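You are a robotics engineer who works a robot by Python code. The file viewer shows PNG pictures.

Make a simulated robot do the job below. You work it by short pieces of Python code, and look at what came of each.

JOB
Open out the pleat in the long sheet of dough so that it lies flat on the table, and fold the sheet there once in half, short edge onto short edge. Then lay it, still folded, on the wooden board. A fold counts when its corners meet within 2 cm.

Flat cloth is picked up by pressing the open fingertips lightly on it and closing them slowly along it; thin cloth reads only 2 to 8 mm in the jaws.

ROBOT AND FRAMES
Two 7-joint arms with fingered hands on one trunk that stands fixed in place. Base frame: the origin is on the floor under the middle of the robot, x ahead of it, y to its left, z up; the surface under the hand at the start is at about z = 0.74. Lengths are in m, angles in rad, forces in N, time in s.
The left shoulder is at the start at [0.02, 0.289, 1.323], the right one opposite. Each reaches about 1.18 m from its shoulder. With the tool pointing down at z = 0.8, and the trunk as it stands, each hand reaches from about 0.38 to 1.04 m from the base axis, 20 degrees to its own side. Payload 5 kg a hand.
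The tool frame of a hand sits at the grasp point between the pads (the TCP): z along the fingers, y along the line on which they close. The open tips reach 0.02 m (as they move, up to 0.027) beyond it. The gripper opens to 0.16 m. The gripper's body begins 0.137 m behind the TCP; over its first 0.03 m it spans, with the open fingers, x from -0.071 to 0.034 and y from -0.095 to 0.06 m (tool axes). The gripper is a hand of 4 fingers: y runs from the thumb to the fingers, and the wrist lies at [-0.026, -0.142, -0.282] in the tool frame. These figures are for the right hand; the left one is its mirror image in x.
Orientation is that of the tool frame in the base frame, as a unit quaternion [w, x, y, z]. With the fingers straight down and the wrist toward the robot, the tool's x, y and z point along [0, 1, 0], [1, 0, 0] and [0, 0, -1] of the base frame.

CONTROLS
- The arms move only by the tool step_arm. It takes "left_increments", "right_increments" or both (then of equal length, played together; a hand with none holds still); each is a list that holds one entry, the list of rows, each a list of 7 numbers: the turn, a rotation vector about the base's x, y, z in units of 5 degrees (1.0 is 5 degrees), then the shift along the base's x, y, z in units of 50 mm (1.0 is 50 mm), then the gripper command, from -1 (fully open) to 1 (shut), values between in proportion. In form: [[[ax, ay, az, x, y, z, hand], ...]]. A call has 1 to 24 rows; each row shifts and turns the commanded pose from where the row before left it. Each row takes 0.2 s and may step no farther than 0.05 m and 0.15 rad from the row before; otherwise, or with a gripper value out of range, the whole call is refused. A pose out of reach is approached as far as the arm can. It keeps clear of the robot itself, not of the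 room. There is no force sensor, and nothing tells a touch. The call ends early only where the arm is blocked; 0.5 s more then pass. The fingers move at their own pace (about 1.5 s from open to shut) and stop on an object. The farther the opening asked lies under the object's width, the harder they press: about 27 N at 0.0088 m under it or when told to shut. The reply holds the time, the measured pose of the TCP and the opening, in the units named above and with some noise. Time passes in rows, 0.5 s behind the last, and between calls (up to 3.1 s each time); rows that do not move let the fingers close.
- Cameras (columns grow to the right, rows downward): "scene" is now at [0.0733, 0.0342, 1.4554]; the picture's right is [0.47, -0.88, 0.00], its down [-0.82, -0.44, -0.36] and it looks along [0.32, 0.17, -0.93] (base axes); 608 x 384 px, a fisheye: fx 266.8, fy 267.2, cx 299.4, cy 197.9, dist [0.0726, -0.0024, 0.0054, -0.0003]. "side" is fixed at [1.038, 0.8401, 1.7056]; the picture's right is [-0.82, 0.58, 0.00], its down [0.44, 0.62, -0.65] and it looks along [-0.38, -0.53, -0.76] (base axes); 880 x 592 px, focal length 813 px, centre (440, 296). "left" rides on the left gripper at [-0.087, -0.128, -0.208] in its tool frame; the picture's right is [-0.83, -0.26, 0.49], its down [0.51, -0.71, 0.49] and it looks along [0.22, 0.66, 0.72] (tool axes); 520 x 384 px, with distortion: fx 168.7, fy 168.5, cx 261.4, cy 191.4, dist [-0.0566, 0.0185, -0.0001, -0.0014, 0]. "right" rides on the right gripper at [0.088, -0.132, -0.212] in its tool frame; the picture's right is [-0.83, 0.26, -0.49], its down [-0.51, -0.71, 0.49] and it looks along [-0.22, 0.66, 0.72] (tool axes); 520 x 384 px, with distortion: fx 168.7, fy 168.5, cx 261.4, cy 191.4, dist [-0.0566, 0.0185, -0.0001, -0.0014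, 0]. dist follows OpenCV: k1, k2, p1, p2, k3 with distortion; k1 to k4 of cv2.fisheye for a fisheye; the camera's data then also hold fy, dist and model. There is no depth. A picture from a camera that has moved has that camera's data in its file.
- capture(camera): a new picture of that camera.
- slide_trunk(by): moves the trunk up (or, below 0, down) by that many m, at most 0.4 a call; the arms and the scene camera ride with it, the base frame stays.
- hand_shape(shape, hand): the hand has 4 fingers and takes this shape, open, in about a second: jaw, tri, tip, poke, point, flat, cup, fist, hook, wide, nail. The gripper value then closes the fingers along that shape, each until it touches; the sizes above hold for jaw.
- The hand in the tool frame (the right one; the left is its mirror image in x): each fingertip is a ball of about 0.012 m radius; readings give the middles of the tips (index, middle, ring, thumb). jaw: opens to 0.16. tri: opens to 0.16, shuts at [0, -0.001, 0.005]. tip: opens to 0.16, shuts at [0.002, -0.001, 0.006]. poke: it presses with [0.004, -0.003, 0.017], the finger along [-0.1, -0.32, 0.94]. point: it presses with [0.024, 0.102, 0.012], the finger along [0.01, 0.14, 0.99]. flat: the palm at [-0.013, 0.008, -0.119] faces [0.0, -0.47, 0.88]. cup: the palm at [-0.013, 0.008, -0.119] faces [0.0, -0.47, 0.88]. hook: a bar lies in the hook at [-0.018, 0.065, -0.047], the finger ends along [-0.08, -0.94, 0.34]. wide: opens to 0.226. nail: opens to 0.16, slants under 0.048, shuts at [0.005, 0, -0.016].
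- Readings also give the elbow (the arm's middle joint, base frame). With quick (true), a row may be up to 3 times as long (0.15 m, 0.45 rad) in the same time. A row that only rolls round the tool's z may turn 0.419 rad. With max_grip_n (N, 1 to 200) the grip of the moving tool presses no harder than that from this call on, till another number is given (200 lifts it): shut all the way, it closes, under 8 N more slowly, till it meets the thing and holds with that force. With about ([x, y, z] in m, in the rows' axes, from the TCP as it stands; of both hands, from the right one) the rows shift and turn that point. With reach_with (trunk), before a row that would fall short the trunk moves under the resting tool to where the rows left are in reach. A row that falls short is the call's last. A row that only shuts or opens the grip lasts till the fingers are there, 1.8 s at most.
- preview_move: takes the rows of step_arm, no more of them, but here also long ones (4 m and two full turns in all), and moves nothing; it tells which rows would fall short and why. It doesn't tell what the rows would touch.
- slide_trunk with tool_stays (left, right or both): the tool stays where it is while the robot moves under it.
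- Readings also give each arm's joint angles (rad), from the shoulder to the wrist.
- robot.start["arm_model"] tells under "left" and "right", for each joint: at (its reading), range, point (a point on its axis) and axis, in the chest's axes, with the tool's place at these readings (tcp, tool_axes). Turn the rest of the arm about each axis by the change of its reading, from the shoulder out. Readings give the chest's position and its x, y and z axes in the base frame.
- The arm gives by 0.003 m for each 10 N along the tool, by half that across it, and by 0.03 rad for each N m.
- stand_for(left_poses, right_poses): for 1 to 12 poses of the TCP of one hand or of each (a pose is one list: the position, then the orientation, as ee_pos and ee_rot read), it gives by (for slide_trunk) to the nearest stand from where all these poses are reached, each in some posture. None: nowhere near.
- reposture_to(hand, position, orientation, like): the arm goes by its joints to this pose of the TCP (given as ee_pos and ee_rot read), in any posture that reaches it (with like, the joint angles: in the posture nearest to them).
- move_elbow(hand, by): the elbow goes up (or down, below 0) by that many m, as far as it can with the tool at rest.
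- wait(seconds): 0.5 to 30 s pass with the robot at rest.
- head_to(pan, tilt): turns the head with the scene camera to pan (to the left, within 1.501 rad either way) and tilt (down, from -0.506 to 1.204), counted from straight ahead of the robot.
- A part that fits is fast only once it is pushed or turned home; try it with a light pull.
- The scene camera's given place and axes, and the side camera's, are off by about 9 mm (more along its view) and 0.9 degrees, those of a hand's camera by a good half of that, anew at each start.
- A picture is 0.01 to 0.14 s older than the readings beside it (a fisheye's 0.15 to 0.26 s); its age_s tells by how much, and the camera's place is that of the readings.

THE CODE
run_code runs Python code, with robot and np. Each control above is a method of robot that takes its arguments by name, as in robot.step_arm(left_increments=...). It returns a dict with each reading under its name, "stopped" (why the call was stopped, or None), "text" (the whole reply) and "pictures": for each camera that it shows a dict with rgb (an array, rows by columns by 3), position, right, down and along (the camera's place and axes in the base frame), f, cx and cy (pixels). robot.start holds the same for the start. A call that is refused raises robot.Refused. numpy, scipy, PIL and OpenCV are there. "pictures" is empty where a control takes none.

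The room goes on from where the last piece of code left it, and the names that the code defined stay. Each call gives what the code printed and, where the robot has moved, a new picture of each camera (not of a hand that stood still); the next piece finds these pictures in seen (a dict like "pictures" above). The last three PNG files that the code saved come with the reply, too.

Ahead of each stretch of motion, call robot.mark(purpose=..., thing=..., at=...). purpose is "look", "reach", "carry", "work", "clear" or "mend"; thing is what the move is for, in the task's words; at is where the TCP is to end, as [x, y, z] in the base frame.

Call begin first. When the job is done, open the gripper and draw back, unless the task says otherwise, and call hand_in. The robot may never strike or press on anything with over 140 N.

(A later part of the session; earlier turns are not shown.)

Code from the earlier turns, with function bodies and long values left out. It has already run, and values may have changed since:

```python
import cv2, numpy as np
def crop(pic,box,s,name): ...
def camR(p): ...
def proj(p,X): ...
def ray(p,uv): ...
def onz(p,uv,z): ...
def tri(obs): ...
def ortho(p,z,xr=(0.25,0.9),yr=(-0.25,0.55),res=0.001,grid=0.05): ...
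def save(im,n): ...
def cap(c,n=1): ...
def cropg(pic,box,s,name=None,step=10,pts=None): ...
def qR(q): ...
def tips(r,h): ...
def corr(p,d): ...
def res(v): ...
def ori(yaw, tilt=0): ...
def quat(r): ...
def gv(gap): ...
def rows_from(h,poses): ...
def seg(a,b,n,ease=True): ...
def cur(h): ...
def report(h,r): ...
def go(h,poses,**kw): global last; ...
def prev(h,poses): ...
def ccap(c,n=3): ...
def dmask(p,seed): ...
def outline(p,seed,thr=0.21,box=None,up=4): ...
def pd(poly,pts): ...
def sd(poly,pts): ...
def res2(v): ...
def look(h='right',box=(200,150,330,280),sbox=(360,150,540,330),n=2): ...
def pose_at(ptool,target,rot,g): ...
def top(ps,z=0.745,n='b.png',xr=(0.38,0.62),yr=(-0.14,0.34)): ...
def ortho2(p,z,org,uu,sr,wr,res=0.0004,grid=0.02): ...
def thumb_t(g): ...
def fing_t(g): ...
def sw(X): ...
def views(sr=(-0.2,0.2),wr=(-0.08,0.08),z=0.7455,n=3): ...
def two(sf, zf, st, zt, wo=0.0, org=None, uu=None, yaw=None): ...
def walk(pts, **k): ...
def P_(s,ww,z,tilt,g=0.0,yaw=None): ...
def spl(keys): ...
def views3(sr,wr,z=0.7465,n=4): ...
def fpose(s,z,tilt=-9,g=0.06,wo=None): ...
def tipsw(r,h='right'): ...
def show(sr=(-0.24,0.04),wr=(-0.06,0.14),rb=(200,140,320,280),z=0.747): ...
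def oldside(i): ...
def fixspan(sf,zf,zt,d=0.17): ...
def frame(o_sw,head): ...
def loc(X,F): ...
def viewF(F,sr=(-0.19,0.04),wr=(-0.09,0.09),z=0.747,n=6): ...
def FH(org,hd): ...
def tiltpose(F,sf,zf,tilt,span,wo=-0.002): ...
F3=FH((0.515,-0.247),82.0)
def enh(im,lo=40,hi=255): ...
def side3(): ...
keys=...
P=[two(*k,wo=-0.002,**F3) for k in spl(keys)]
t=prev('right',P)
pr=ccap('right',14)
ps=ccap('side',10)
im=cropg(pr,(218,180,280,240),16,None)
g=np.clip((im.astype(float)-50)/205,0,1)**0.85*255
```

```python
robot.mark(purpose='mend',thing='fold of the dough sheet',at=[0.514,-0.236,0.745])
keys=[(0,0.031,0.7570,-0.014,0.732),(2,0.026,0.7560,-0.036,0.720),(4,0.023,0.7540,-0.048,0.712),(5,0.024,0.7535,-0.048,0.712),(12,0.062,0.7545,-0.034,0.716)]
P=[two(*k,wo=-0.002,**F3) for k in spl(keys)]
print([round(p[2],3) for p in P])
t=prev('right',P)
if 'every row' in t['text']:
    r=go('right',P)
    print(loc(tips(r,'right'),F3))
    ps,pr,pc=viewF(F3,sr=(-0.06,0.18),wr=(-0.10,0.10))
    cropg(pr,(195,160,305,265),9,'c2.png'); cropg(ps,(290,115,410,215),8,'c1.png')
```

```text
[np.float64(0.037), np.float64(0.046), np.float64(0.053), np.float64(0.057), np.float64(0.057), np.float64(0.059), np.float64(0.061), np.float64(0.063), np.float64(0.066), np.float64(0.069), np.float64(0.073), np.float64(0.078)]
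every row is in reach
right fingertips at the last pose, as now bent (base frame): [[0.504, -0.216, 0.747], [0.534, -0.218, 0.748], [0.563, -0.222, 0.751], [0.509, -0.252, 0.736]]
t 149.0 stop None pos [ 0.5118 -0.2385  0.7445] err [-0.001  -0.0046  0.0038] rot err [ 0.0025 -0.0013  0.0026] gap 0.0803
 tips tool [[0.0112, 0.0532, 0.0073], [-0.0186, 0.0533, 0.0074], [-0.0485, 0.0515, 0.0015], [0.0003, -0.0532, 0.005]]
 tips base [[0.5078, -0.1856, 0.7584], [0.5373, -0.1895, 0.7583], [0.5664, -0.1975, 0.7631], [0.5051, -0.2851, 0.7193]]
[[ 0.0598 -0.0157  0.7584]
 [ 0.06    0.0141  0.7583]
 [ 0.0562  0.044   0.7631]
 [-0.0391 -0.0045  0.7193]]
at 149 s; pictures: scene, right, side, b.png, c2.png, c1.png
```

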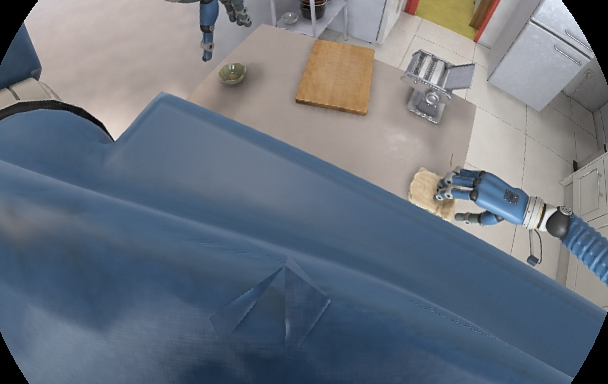

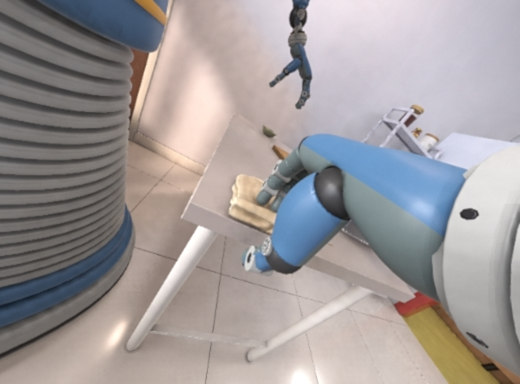

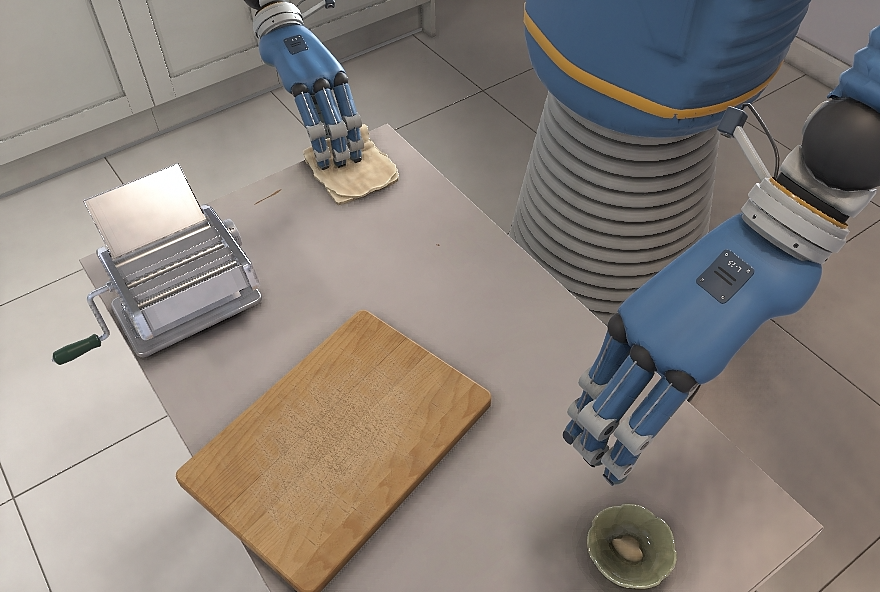

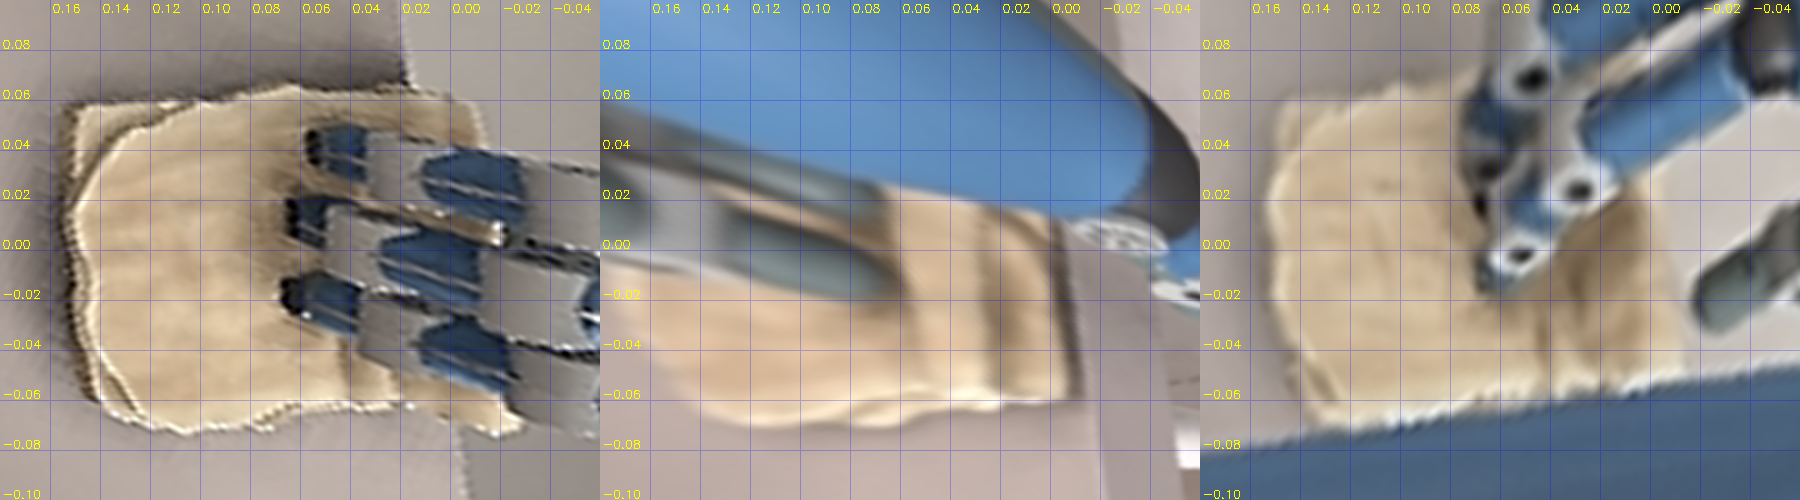

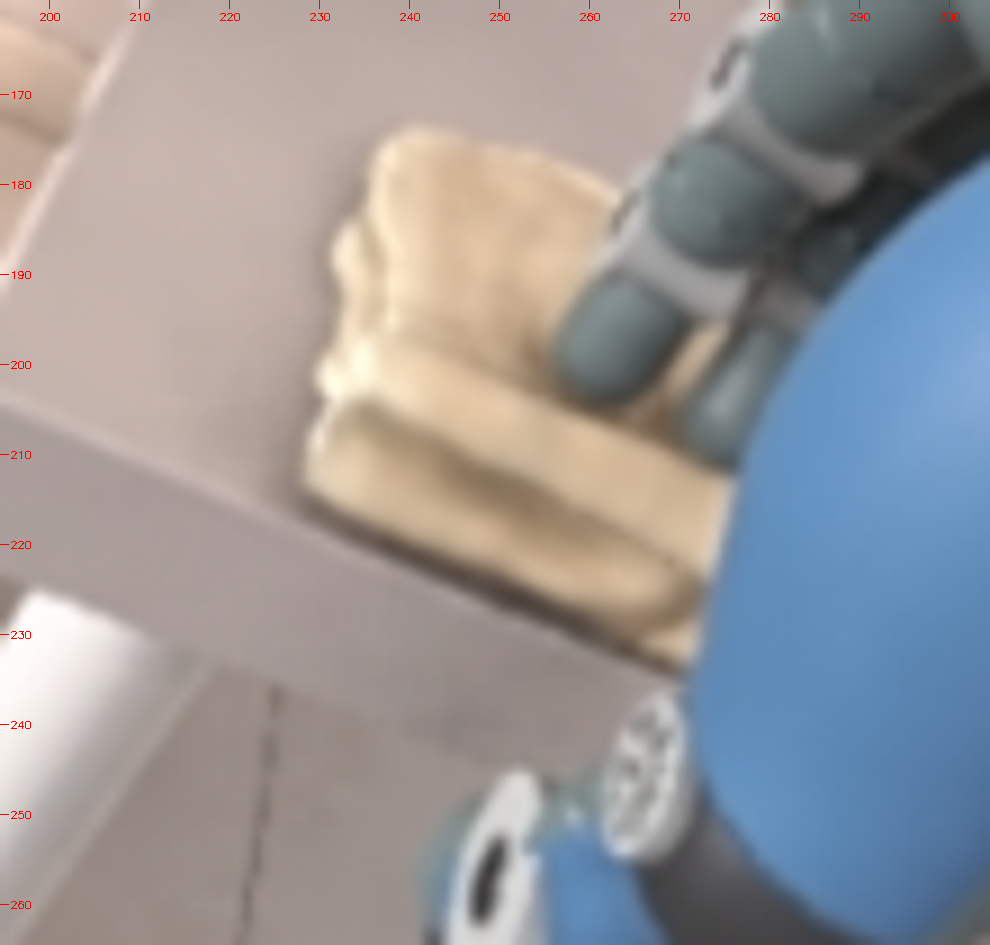

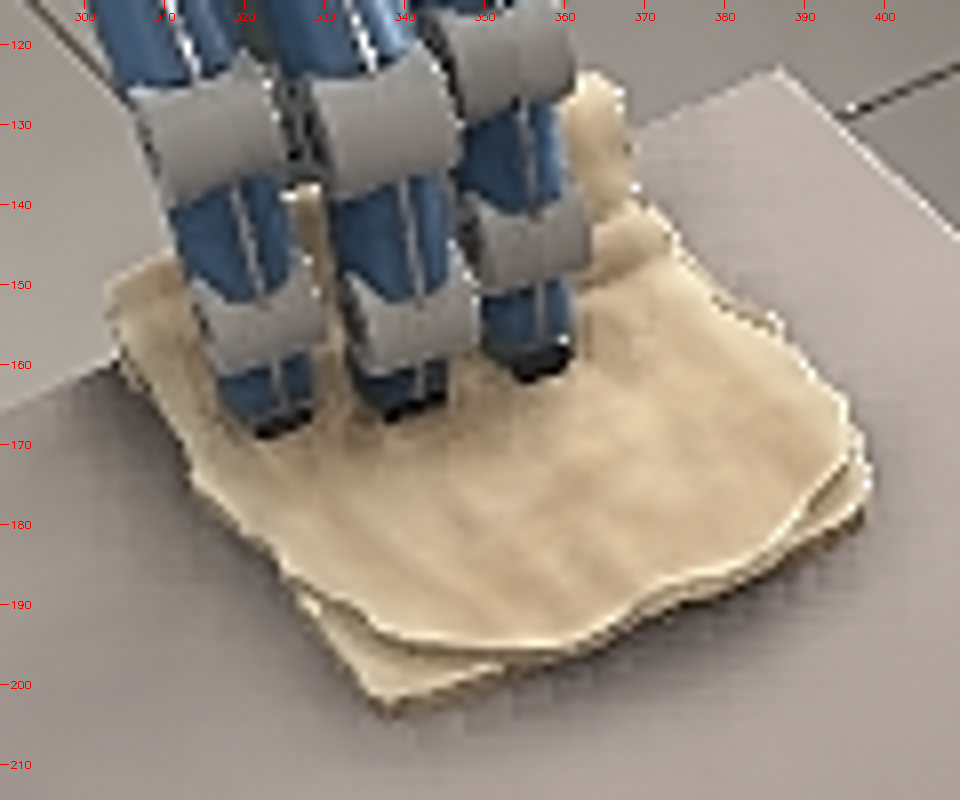

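```python
F4=FH((0.515,-0.247),87.0)
def plan():
    keys=[(0,0.062,0.7545,-0.034,0.716),(2,0.061,0.776,-0.036,0.726),(4,0.040,0.782,-0.044,0.727),(6,0.033,0.772,-0.040,0.720),(8,0.034,0.7555,-0.030,0.712)]
    P=[two(*k,wo=-0.002,**F3) for k in spl(keys)]
    for i,k in enumerate(spl([(0,0.034,0.7555,-0.030,0.712,82),(5,0.013,0.7555,-0.016,0.714,87),(6,0.013,0.7555,-0.0155,0.716,87),(9,0.012,0.7560,-0.0165,0.728,87)])):
        P.append(two(*k[:4],wo=-0.002,**FH((0.515,-0.247),k[4])))
    return P
P=plan()
print([round(p[2],3) for p in P])
t=prev('right',P)
if 'every row' in t['text']:
    robot.mark(purpose='reach',thing='fold of the dough sheet',at=[0.513,-0.253,0.747])
    r=go('right',P)
    print(loc(tips(r,'right'),F4))
    ps,pr,pc=side3()
```

```text
[np.float64(0.081), np.float64(0.083), np.float64(0.081), np.float64(0.075), np.float64(0.069), np.float64(0.064), np.float64(0.059), np.float64(0.052), np.float64(0.042), np.float64(0.035), np.float64(0.03), np.float64(0.027), np.float64(0.025), np.float64(0.023), np.float64(0.021), np.float64(0.018), np.float64(0.014)]
every row is in reach
right fingertips at the last pose, as now bent (base frame): [[0.5, -0.214, 0.782], [0.53, -0.215, 0.783], [0.56, -0.223, 0.785], [0.508, -0.289, 0.707]]
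t 153.1 stop None pos [ 0.5083 -0.2571  0.7486] err [-0.0024 -0.0046  0.0021] rot err [-0.0033  0.0017  0.003 ] gap 0.0159
 tips tool [[0.0094, 0.0179, 0.0062], [-0.0191, 0.0204, 0.0044], [-0.0493, 0.0161, 0.0008], [0.0011, -0.0152, 0.0031]]
 tips base [[0.4998, -0.2398, 0.7573], [0.5282, -0.2408, 0.7603], [0.5581, -0.2478, 0.7596], [0.5068, -0.2653, 0.7355]]
[[ 0.0064 -0.0156  0.7573]
 [ 0.0069  0.0129  0.7603]
 [ 0.0014  0.0431  0.7596]
 [-0.0187 -0.0073  0.7355]]
at 153 s; pictures: scene, right, side, c2.png, c1.png, c3.png
```

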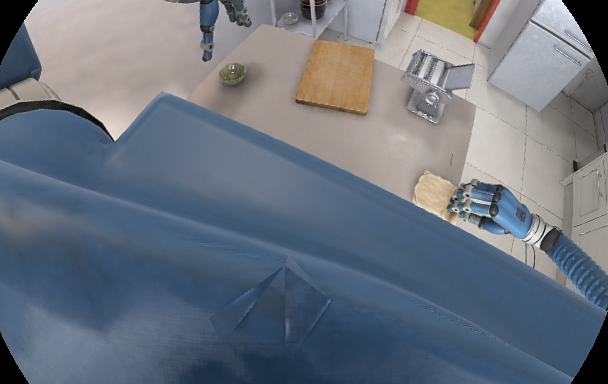

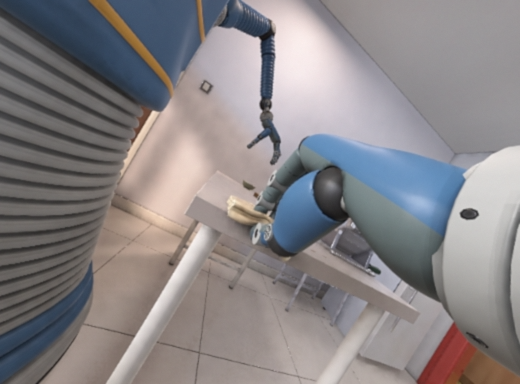

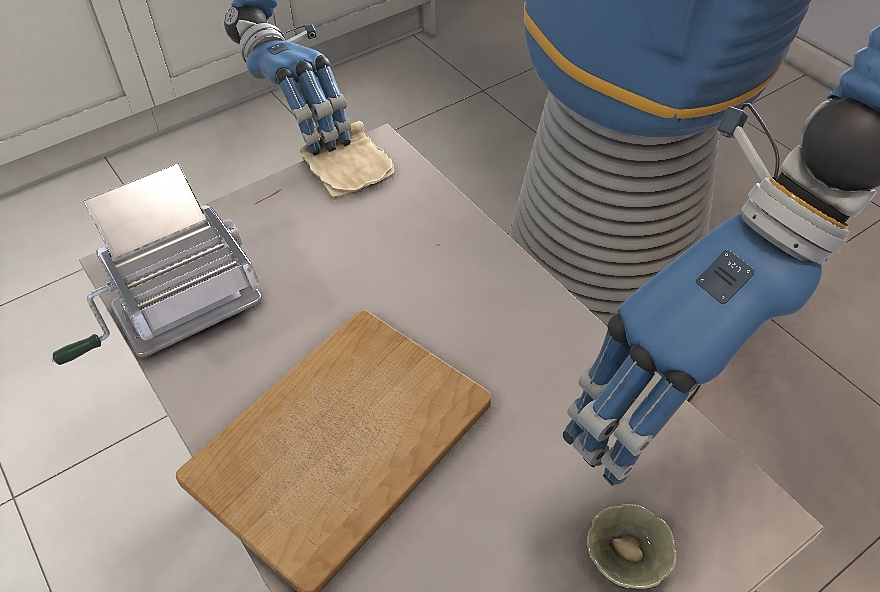

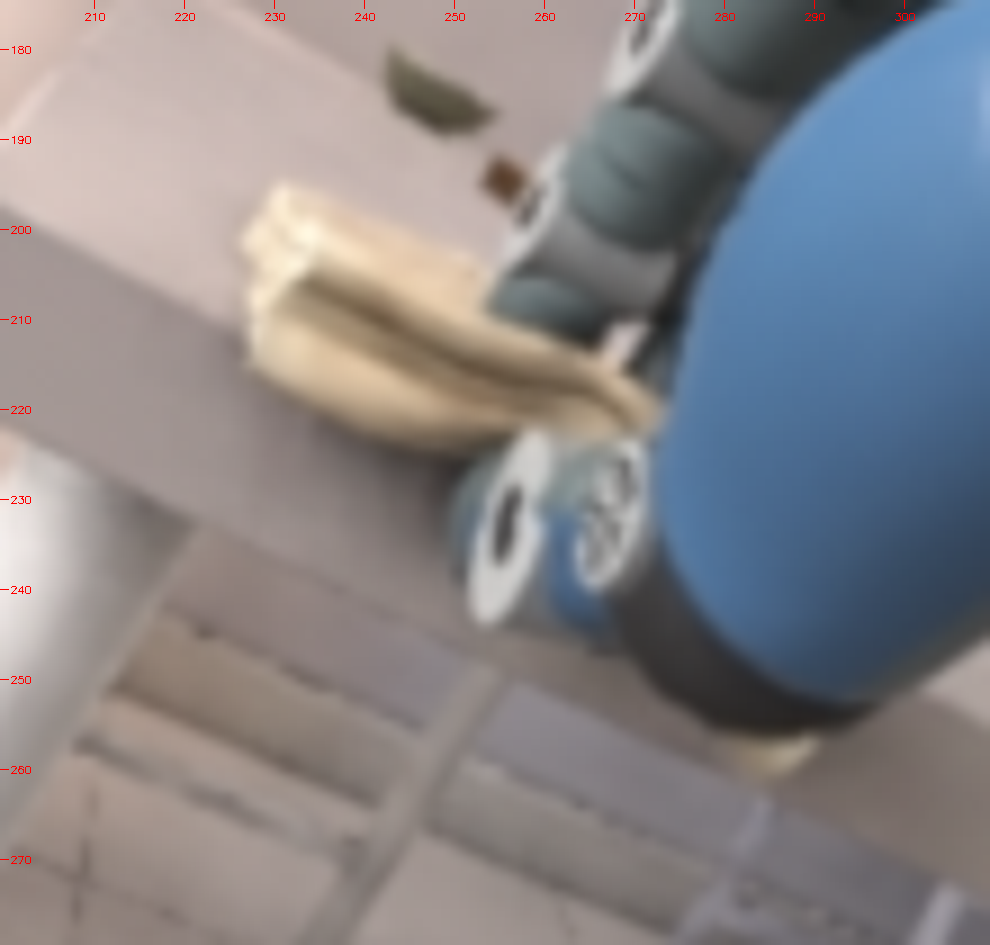

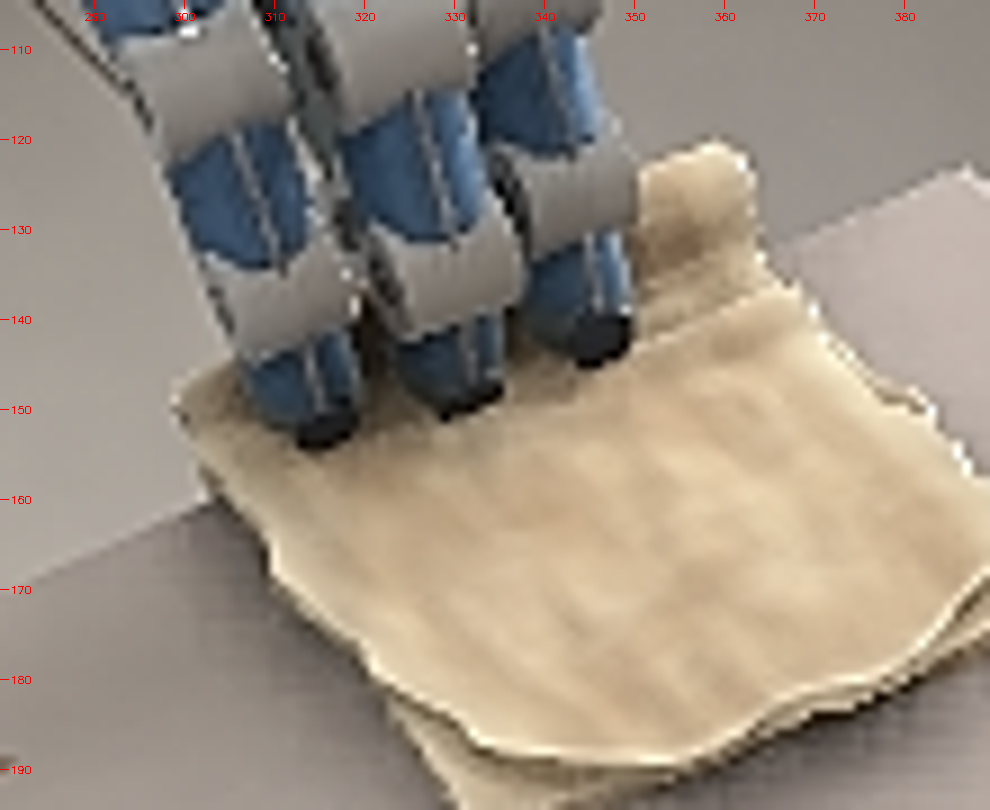

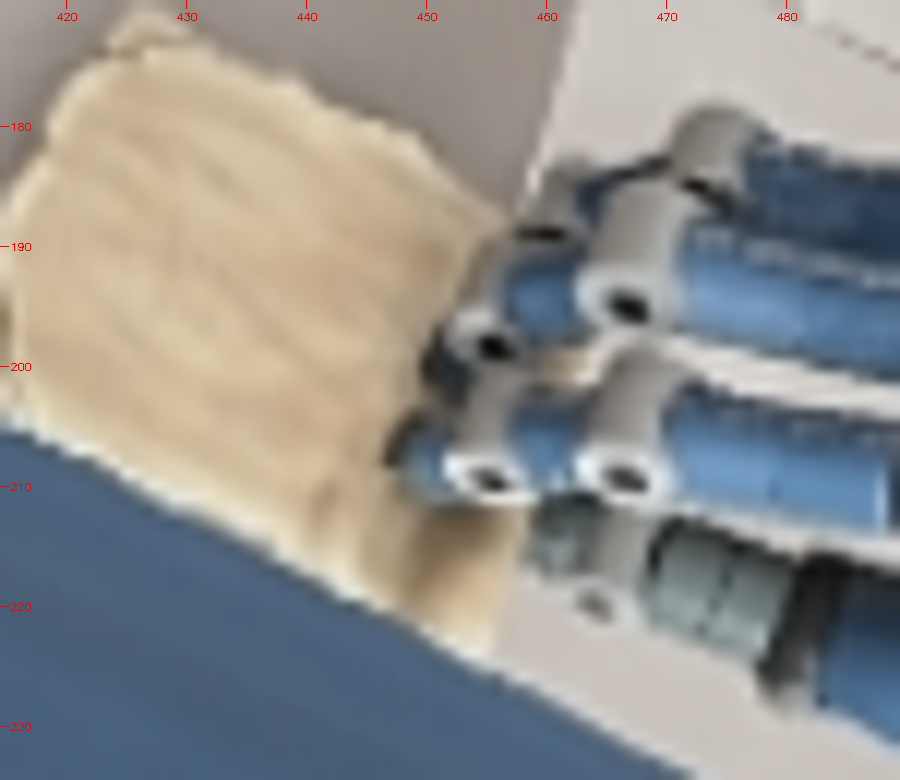

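```python
a=cur('right'); print(a[0],a[2],np.degrees((ori(87,0).inv()*a[1]).as_rotvec()))
robot.mark(purpose='mend',thing='folded dough sheet (hang it to pull out the ripple)',at=[0.512,-0.240,0.79])
p=a[0]
P=[(p+[0,-0.002,0.002],a[1],0.008),(p+[0,-0.003,0.005],a[1],0.0),(p+[0,-0.003,0.007],a[1],0.0),(p+[0,-0.003,0.009],a[1],0.0)]
P+=seg(P[-1],(p+[0.001,0.010,0.045],ori(87,36),0.0),4)
r=go('right',P)
print(loc(tips(r,'right'),F4))
ps,pr,pc=side3()
```

```text
[ 0.5107 -0.2525  0.7465] 0.01425309750194597 [-46.4999   0.       0.    ]
t 156.0 stop None pos [ 0.5103 -0.246   0.7935] err [-0.0014 -0.0035  0.002 ] rot err [0.0045 0.002  0.0005] gap 0.0088
 tips tool [[0.0114, 0.0155, 0.0058], [-0.0184, 0.0151, 0.0045], [-0.0494, 0.011, -0.0001], [0.0011, -0.0152, 0.0031]]
 tips base [[0.4998, -0.2295, 0.798], [0.5295, -0.2321, 0.7988], [0.5601, -0.2398, 0.8], [0.5086, -0.2564, 0.782]]
[[ 0.0167 -0.0161  0.798 ]
 [ 0.0156  0.0137  0.7988]
 [ 0.0096  0.0447  0.8   ]
 [-0.0097 -0.0059  0.782 ]]
at 156 s; pictures: scene, right, side, c2.png, c1.png, c3.png
```

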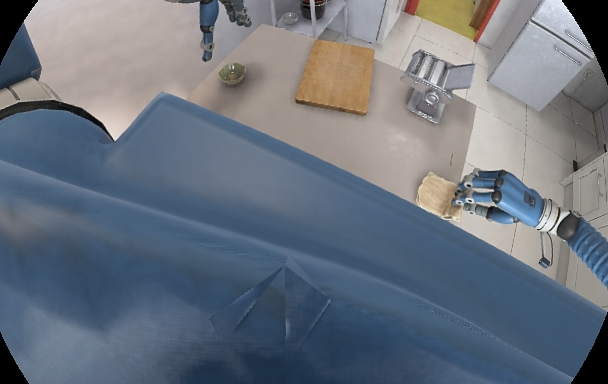

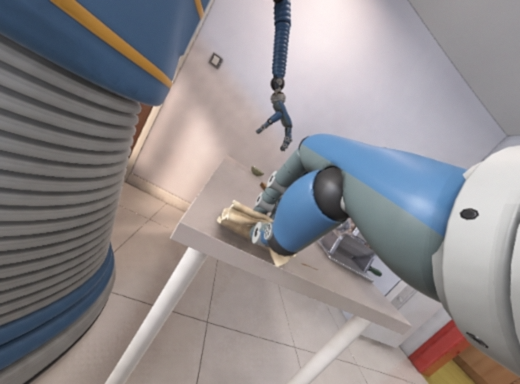

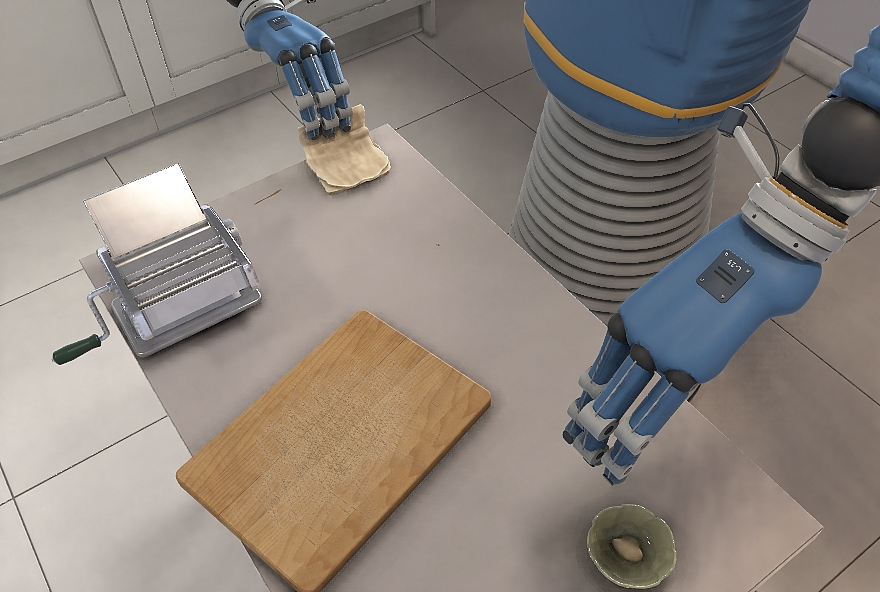

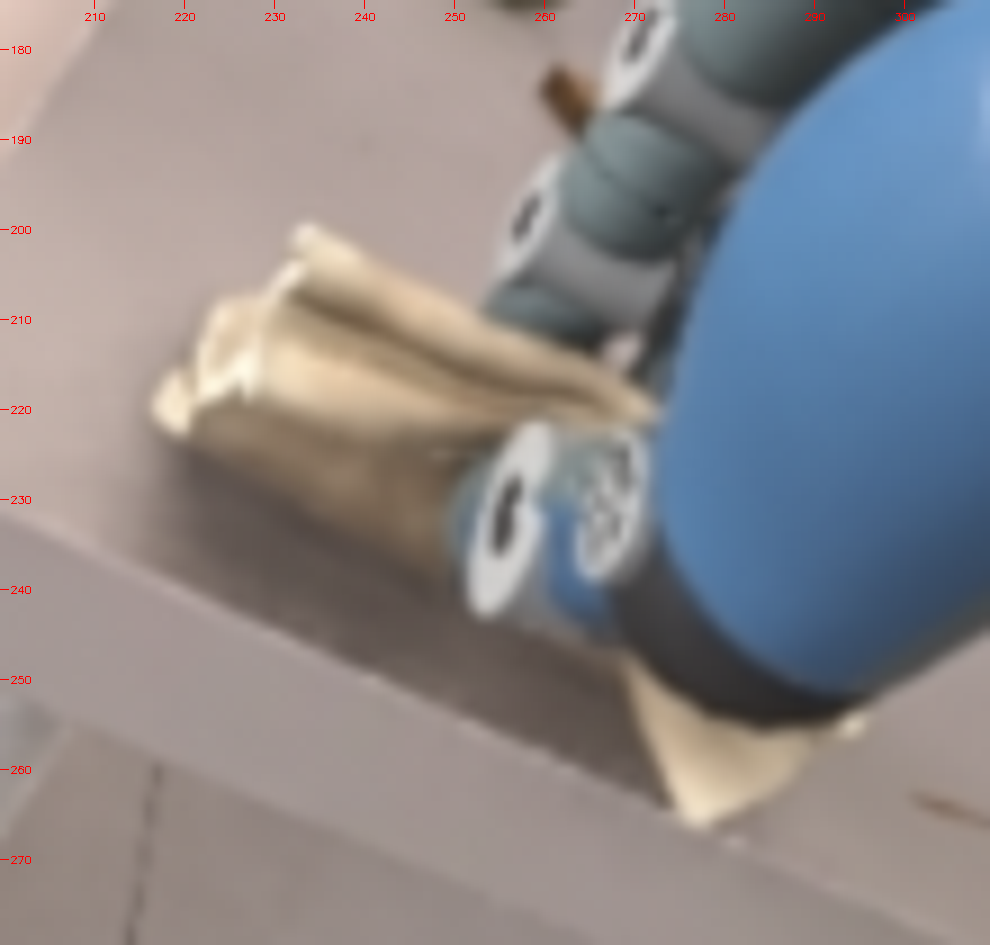

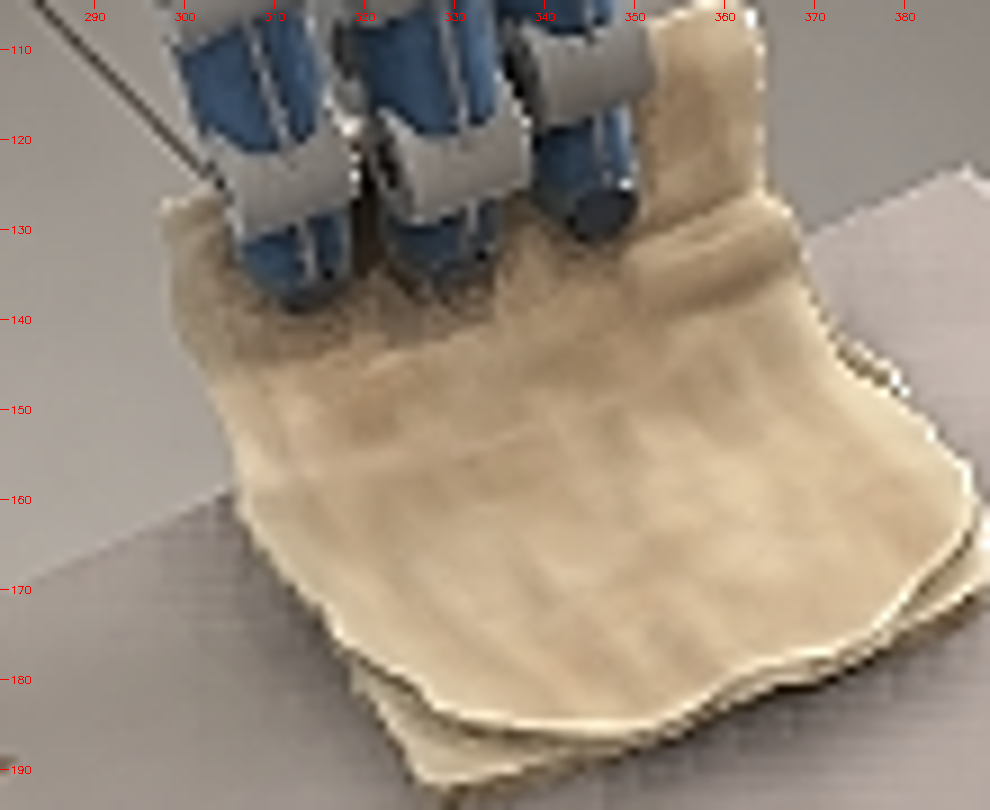

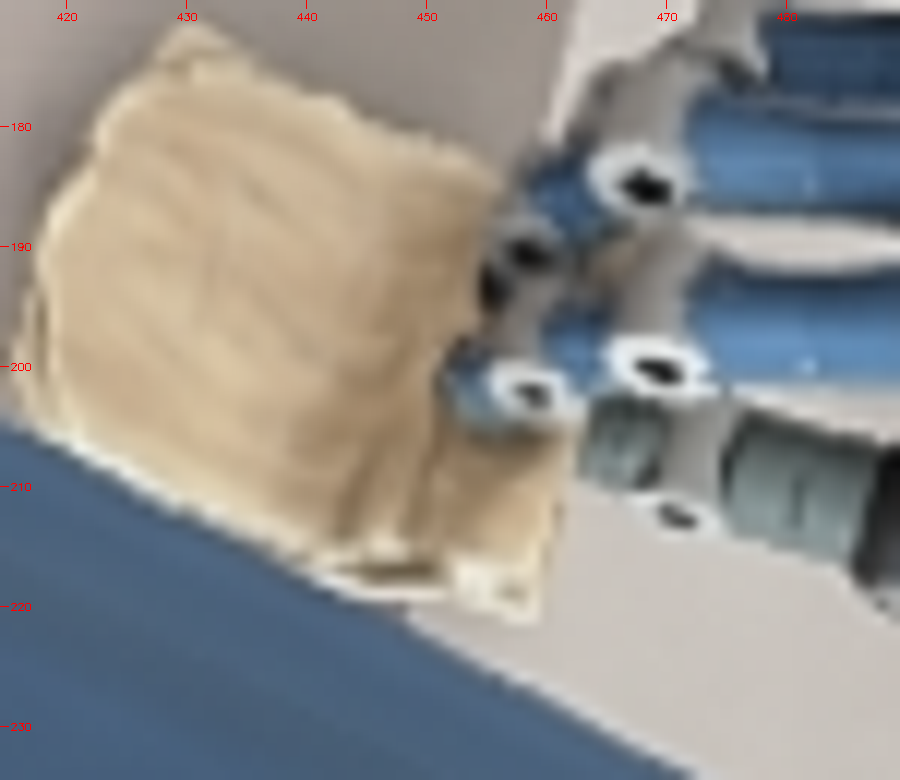

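```python
robot.mark(purpose='mend',thing='folded dough sheet (hang it to pull out the ripple)',at=[0.53,-0.04,0.915])
def Q(x,y,z,yaw,tilt,g=0.0): return (np.array([x,y,z]),ori(yaw,tilt),g)
p=cur('right')[0]
keys=[(0,*p,87,36),(3,0.514,-0.205,0.850,86,24),(6,0.520,-0.135,0.900,84,10),(10,0.530,-0.040,0.915,80,0)]
r=go('right',[Q(*k) for k in spl(keys)])
ps=ccap('side',3); pr=ccap('right',3); pc=ccap('scene',3)
cropg(ps,(300,60,450,240),6,'c1.png'); cropg(pr,(170,150,330,310),6,'c2.png'); cropg(pc,(350,110,450,210),9,'c3.png')
```

```text
t 158.6 stop None pos [ 0.5295 -0.0429  0.917 ] err [-0.0005 -0.0029  0.002 ] rot err [0.0042 0.0016 0.0023] gap 0.0052
 tips tool [[0.0111, 0.0125, 0.0058], [-0.0187, 0.0131, 0.0049], [-0.0488, 0.009, 0.0008], [0.0006, -0.0156, 0.0035]]
 tips base [[0.5207, -0.0287, 0.9113], [0.5502, -0.0332, 0.9121], [0.5791, -0.0424, 0.9161], [0.5262, -0.0582, 0.9134]]
at 159 s; pictures: scene, right, side, c1.png, c2.png, c3.png
```

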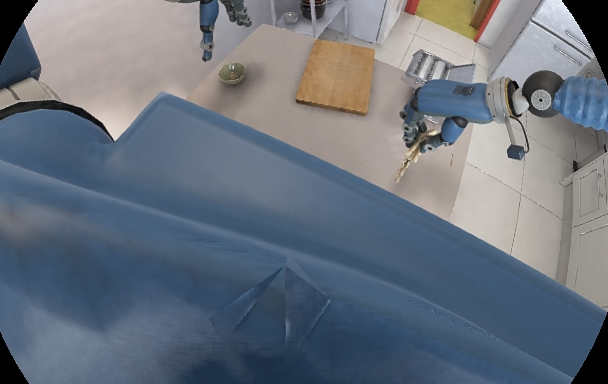

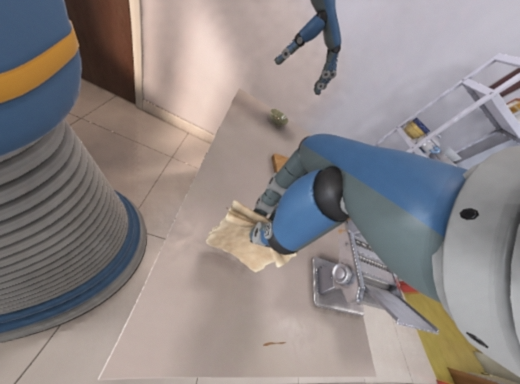

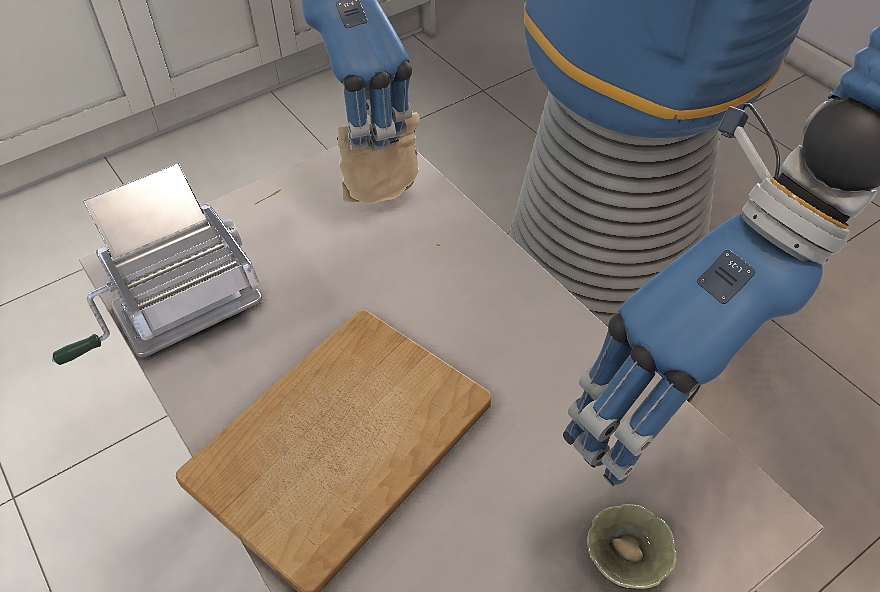

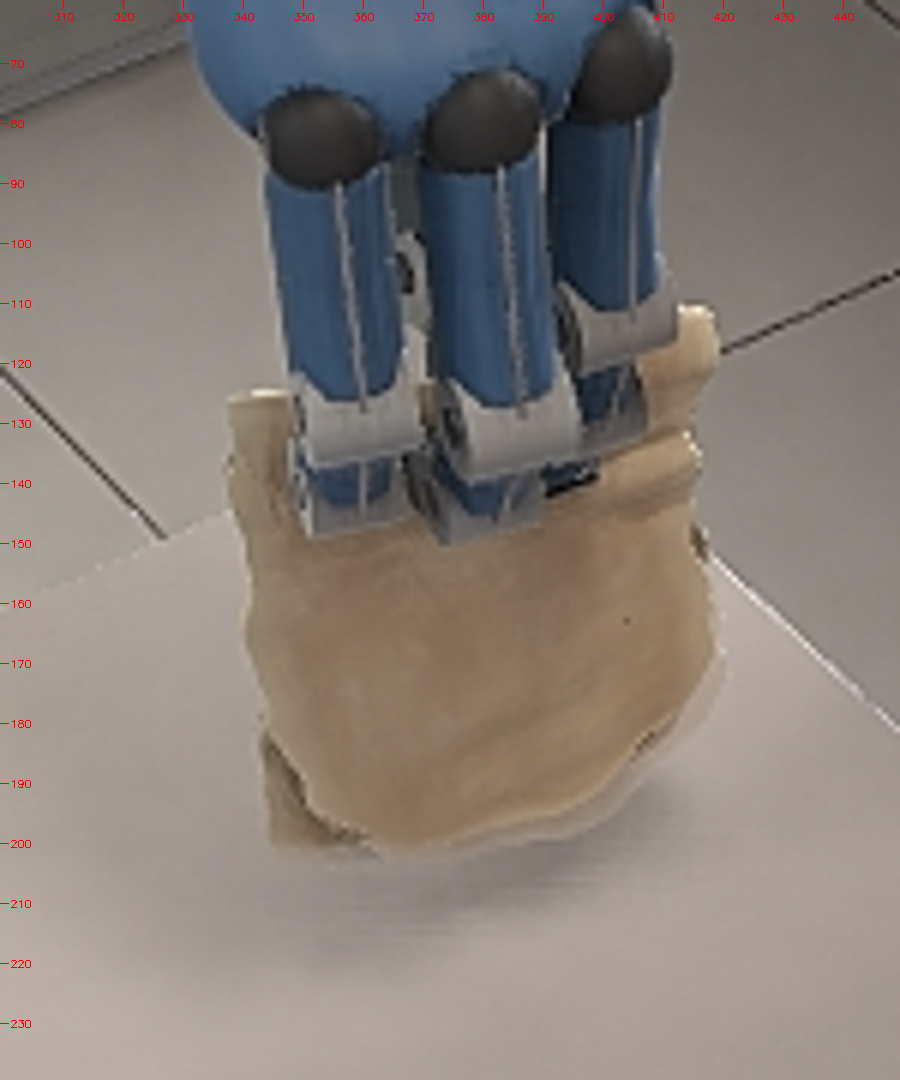

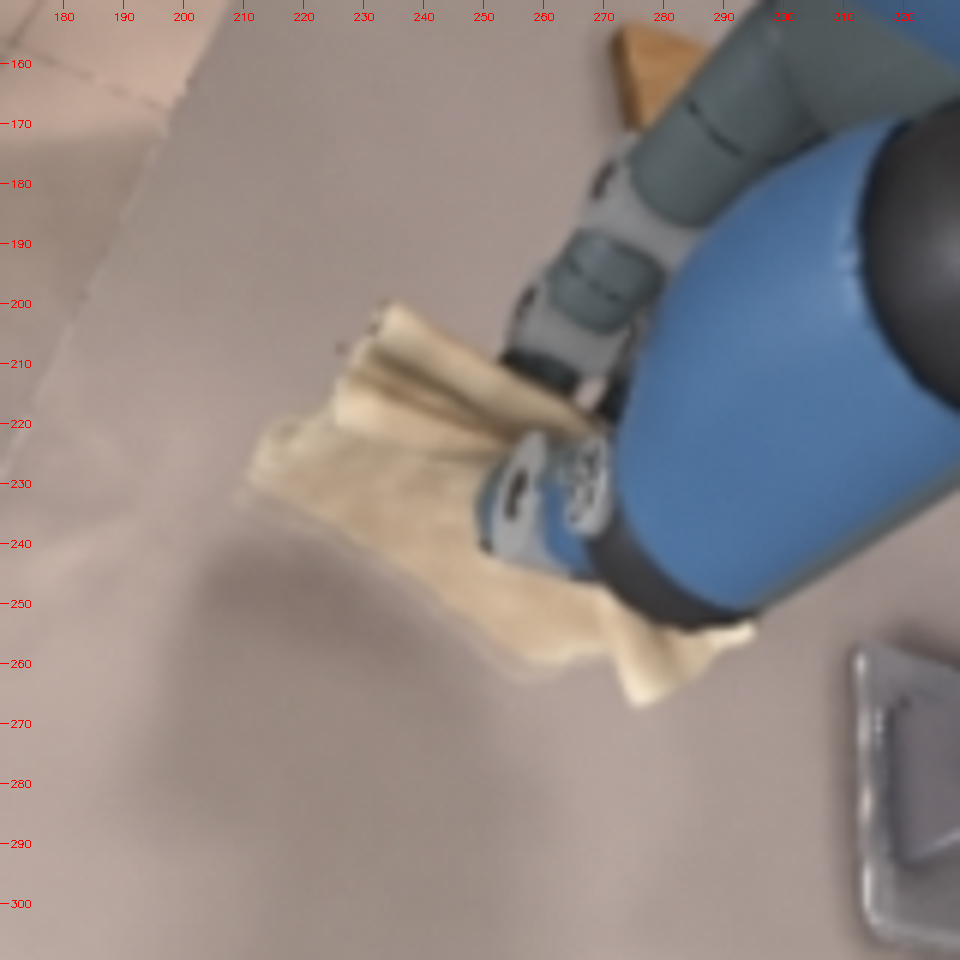

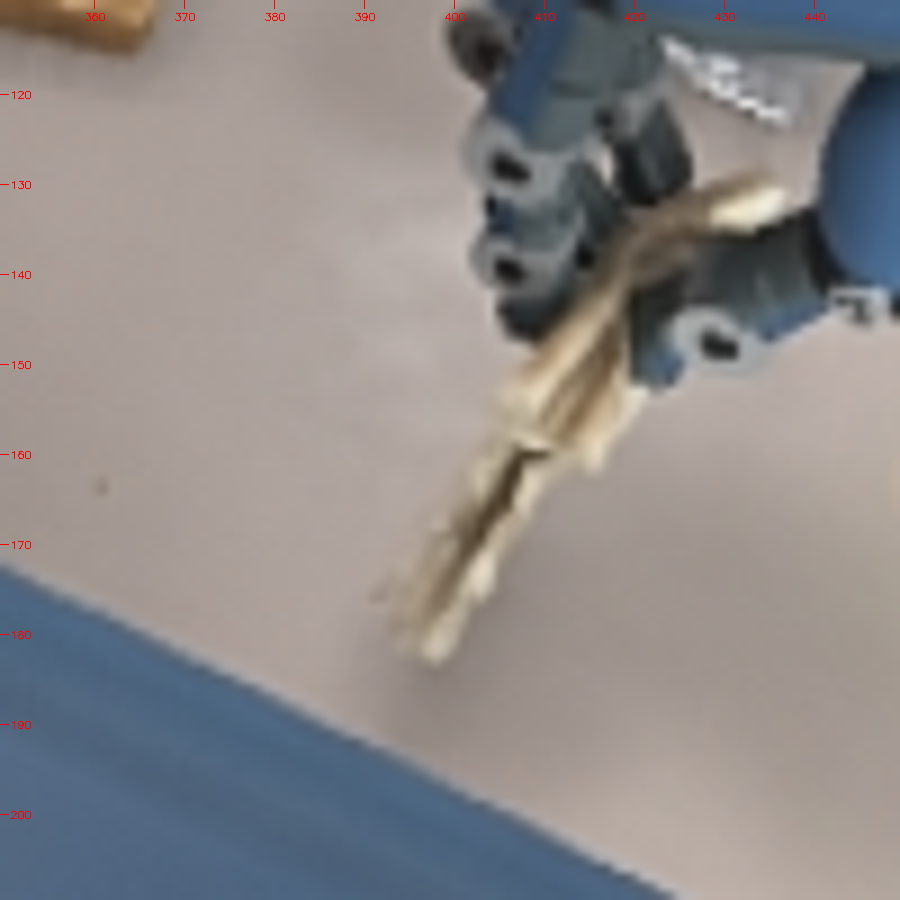

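```python
robot.mark(purpose='work',thing='folded dough sheet (lay it flat on the table)',at=[0.516,-0.207,0.765])
p=cur('right')[0]
keys=[(0,*p,80,0),(4,0.524,-0.068,0.882,84,-4),(8,0.521,-0.118,0.838,86,0),(12,0.518,-0.168,0.796,87,12),(15,0.516,-0.198,0.772,87,22),(17,0.516,-0.207,0.7645,87,24)]
r=go('right',[Q(*k) for k in spl(keys)])
print(loc(tips(r,'right'),F4))
ps,pr,pc=viewF(F4,sr=(-0.02,0.22),wr=(-0.10,0.10))
cropg(pr,(195,160,305,275),8,'c2.png'); cropg(ps,(300,120,420,230),8,'c1.png')
```

```text
t 163.3 stop None pos [ 0.5156 -0.2102  0.767 ] err [-0.0004 -0.0032  0.0025] rot err [ 0.0047  0.0033 -0.0021] gap 0.0017
 tips tool [[0.0111, 0.014, 0.0068], [-0.0197, 0.0138, 0.0065], [-0.049, 0.0069, 0.0007], [0.0004, -0.0136, 0.0047]]
 tips base [[0.5054, -0.1941, 0.7666], [0.5361, -0.196, 0.7667], [0.5649, -0.2063, 0.769], [0.5146, -0.2206, 0.7571]]
[[ 0.0524 -0.0124  0.7666]
 [ 0.052   0.0184  0.7667]
 [ 0.0433  0.0477  0.769 ]
 [ 0.0263 -0.0018  0.7571]]
at 163 s; pictures: scene, right, side, b.png, c2.png, c1.png
```

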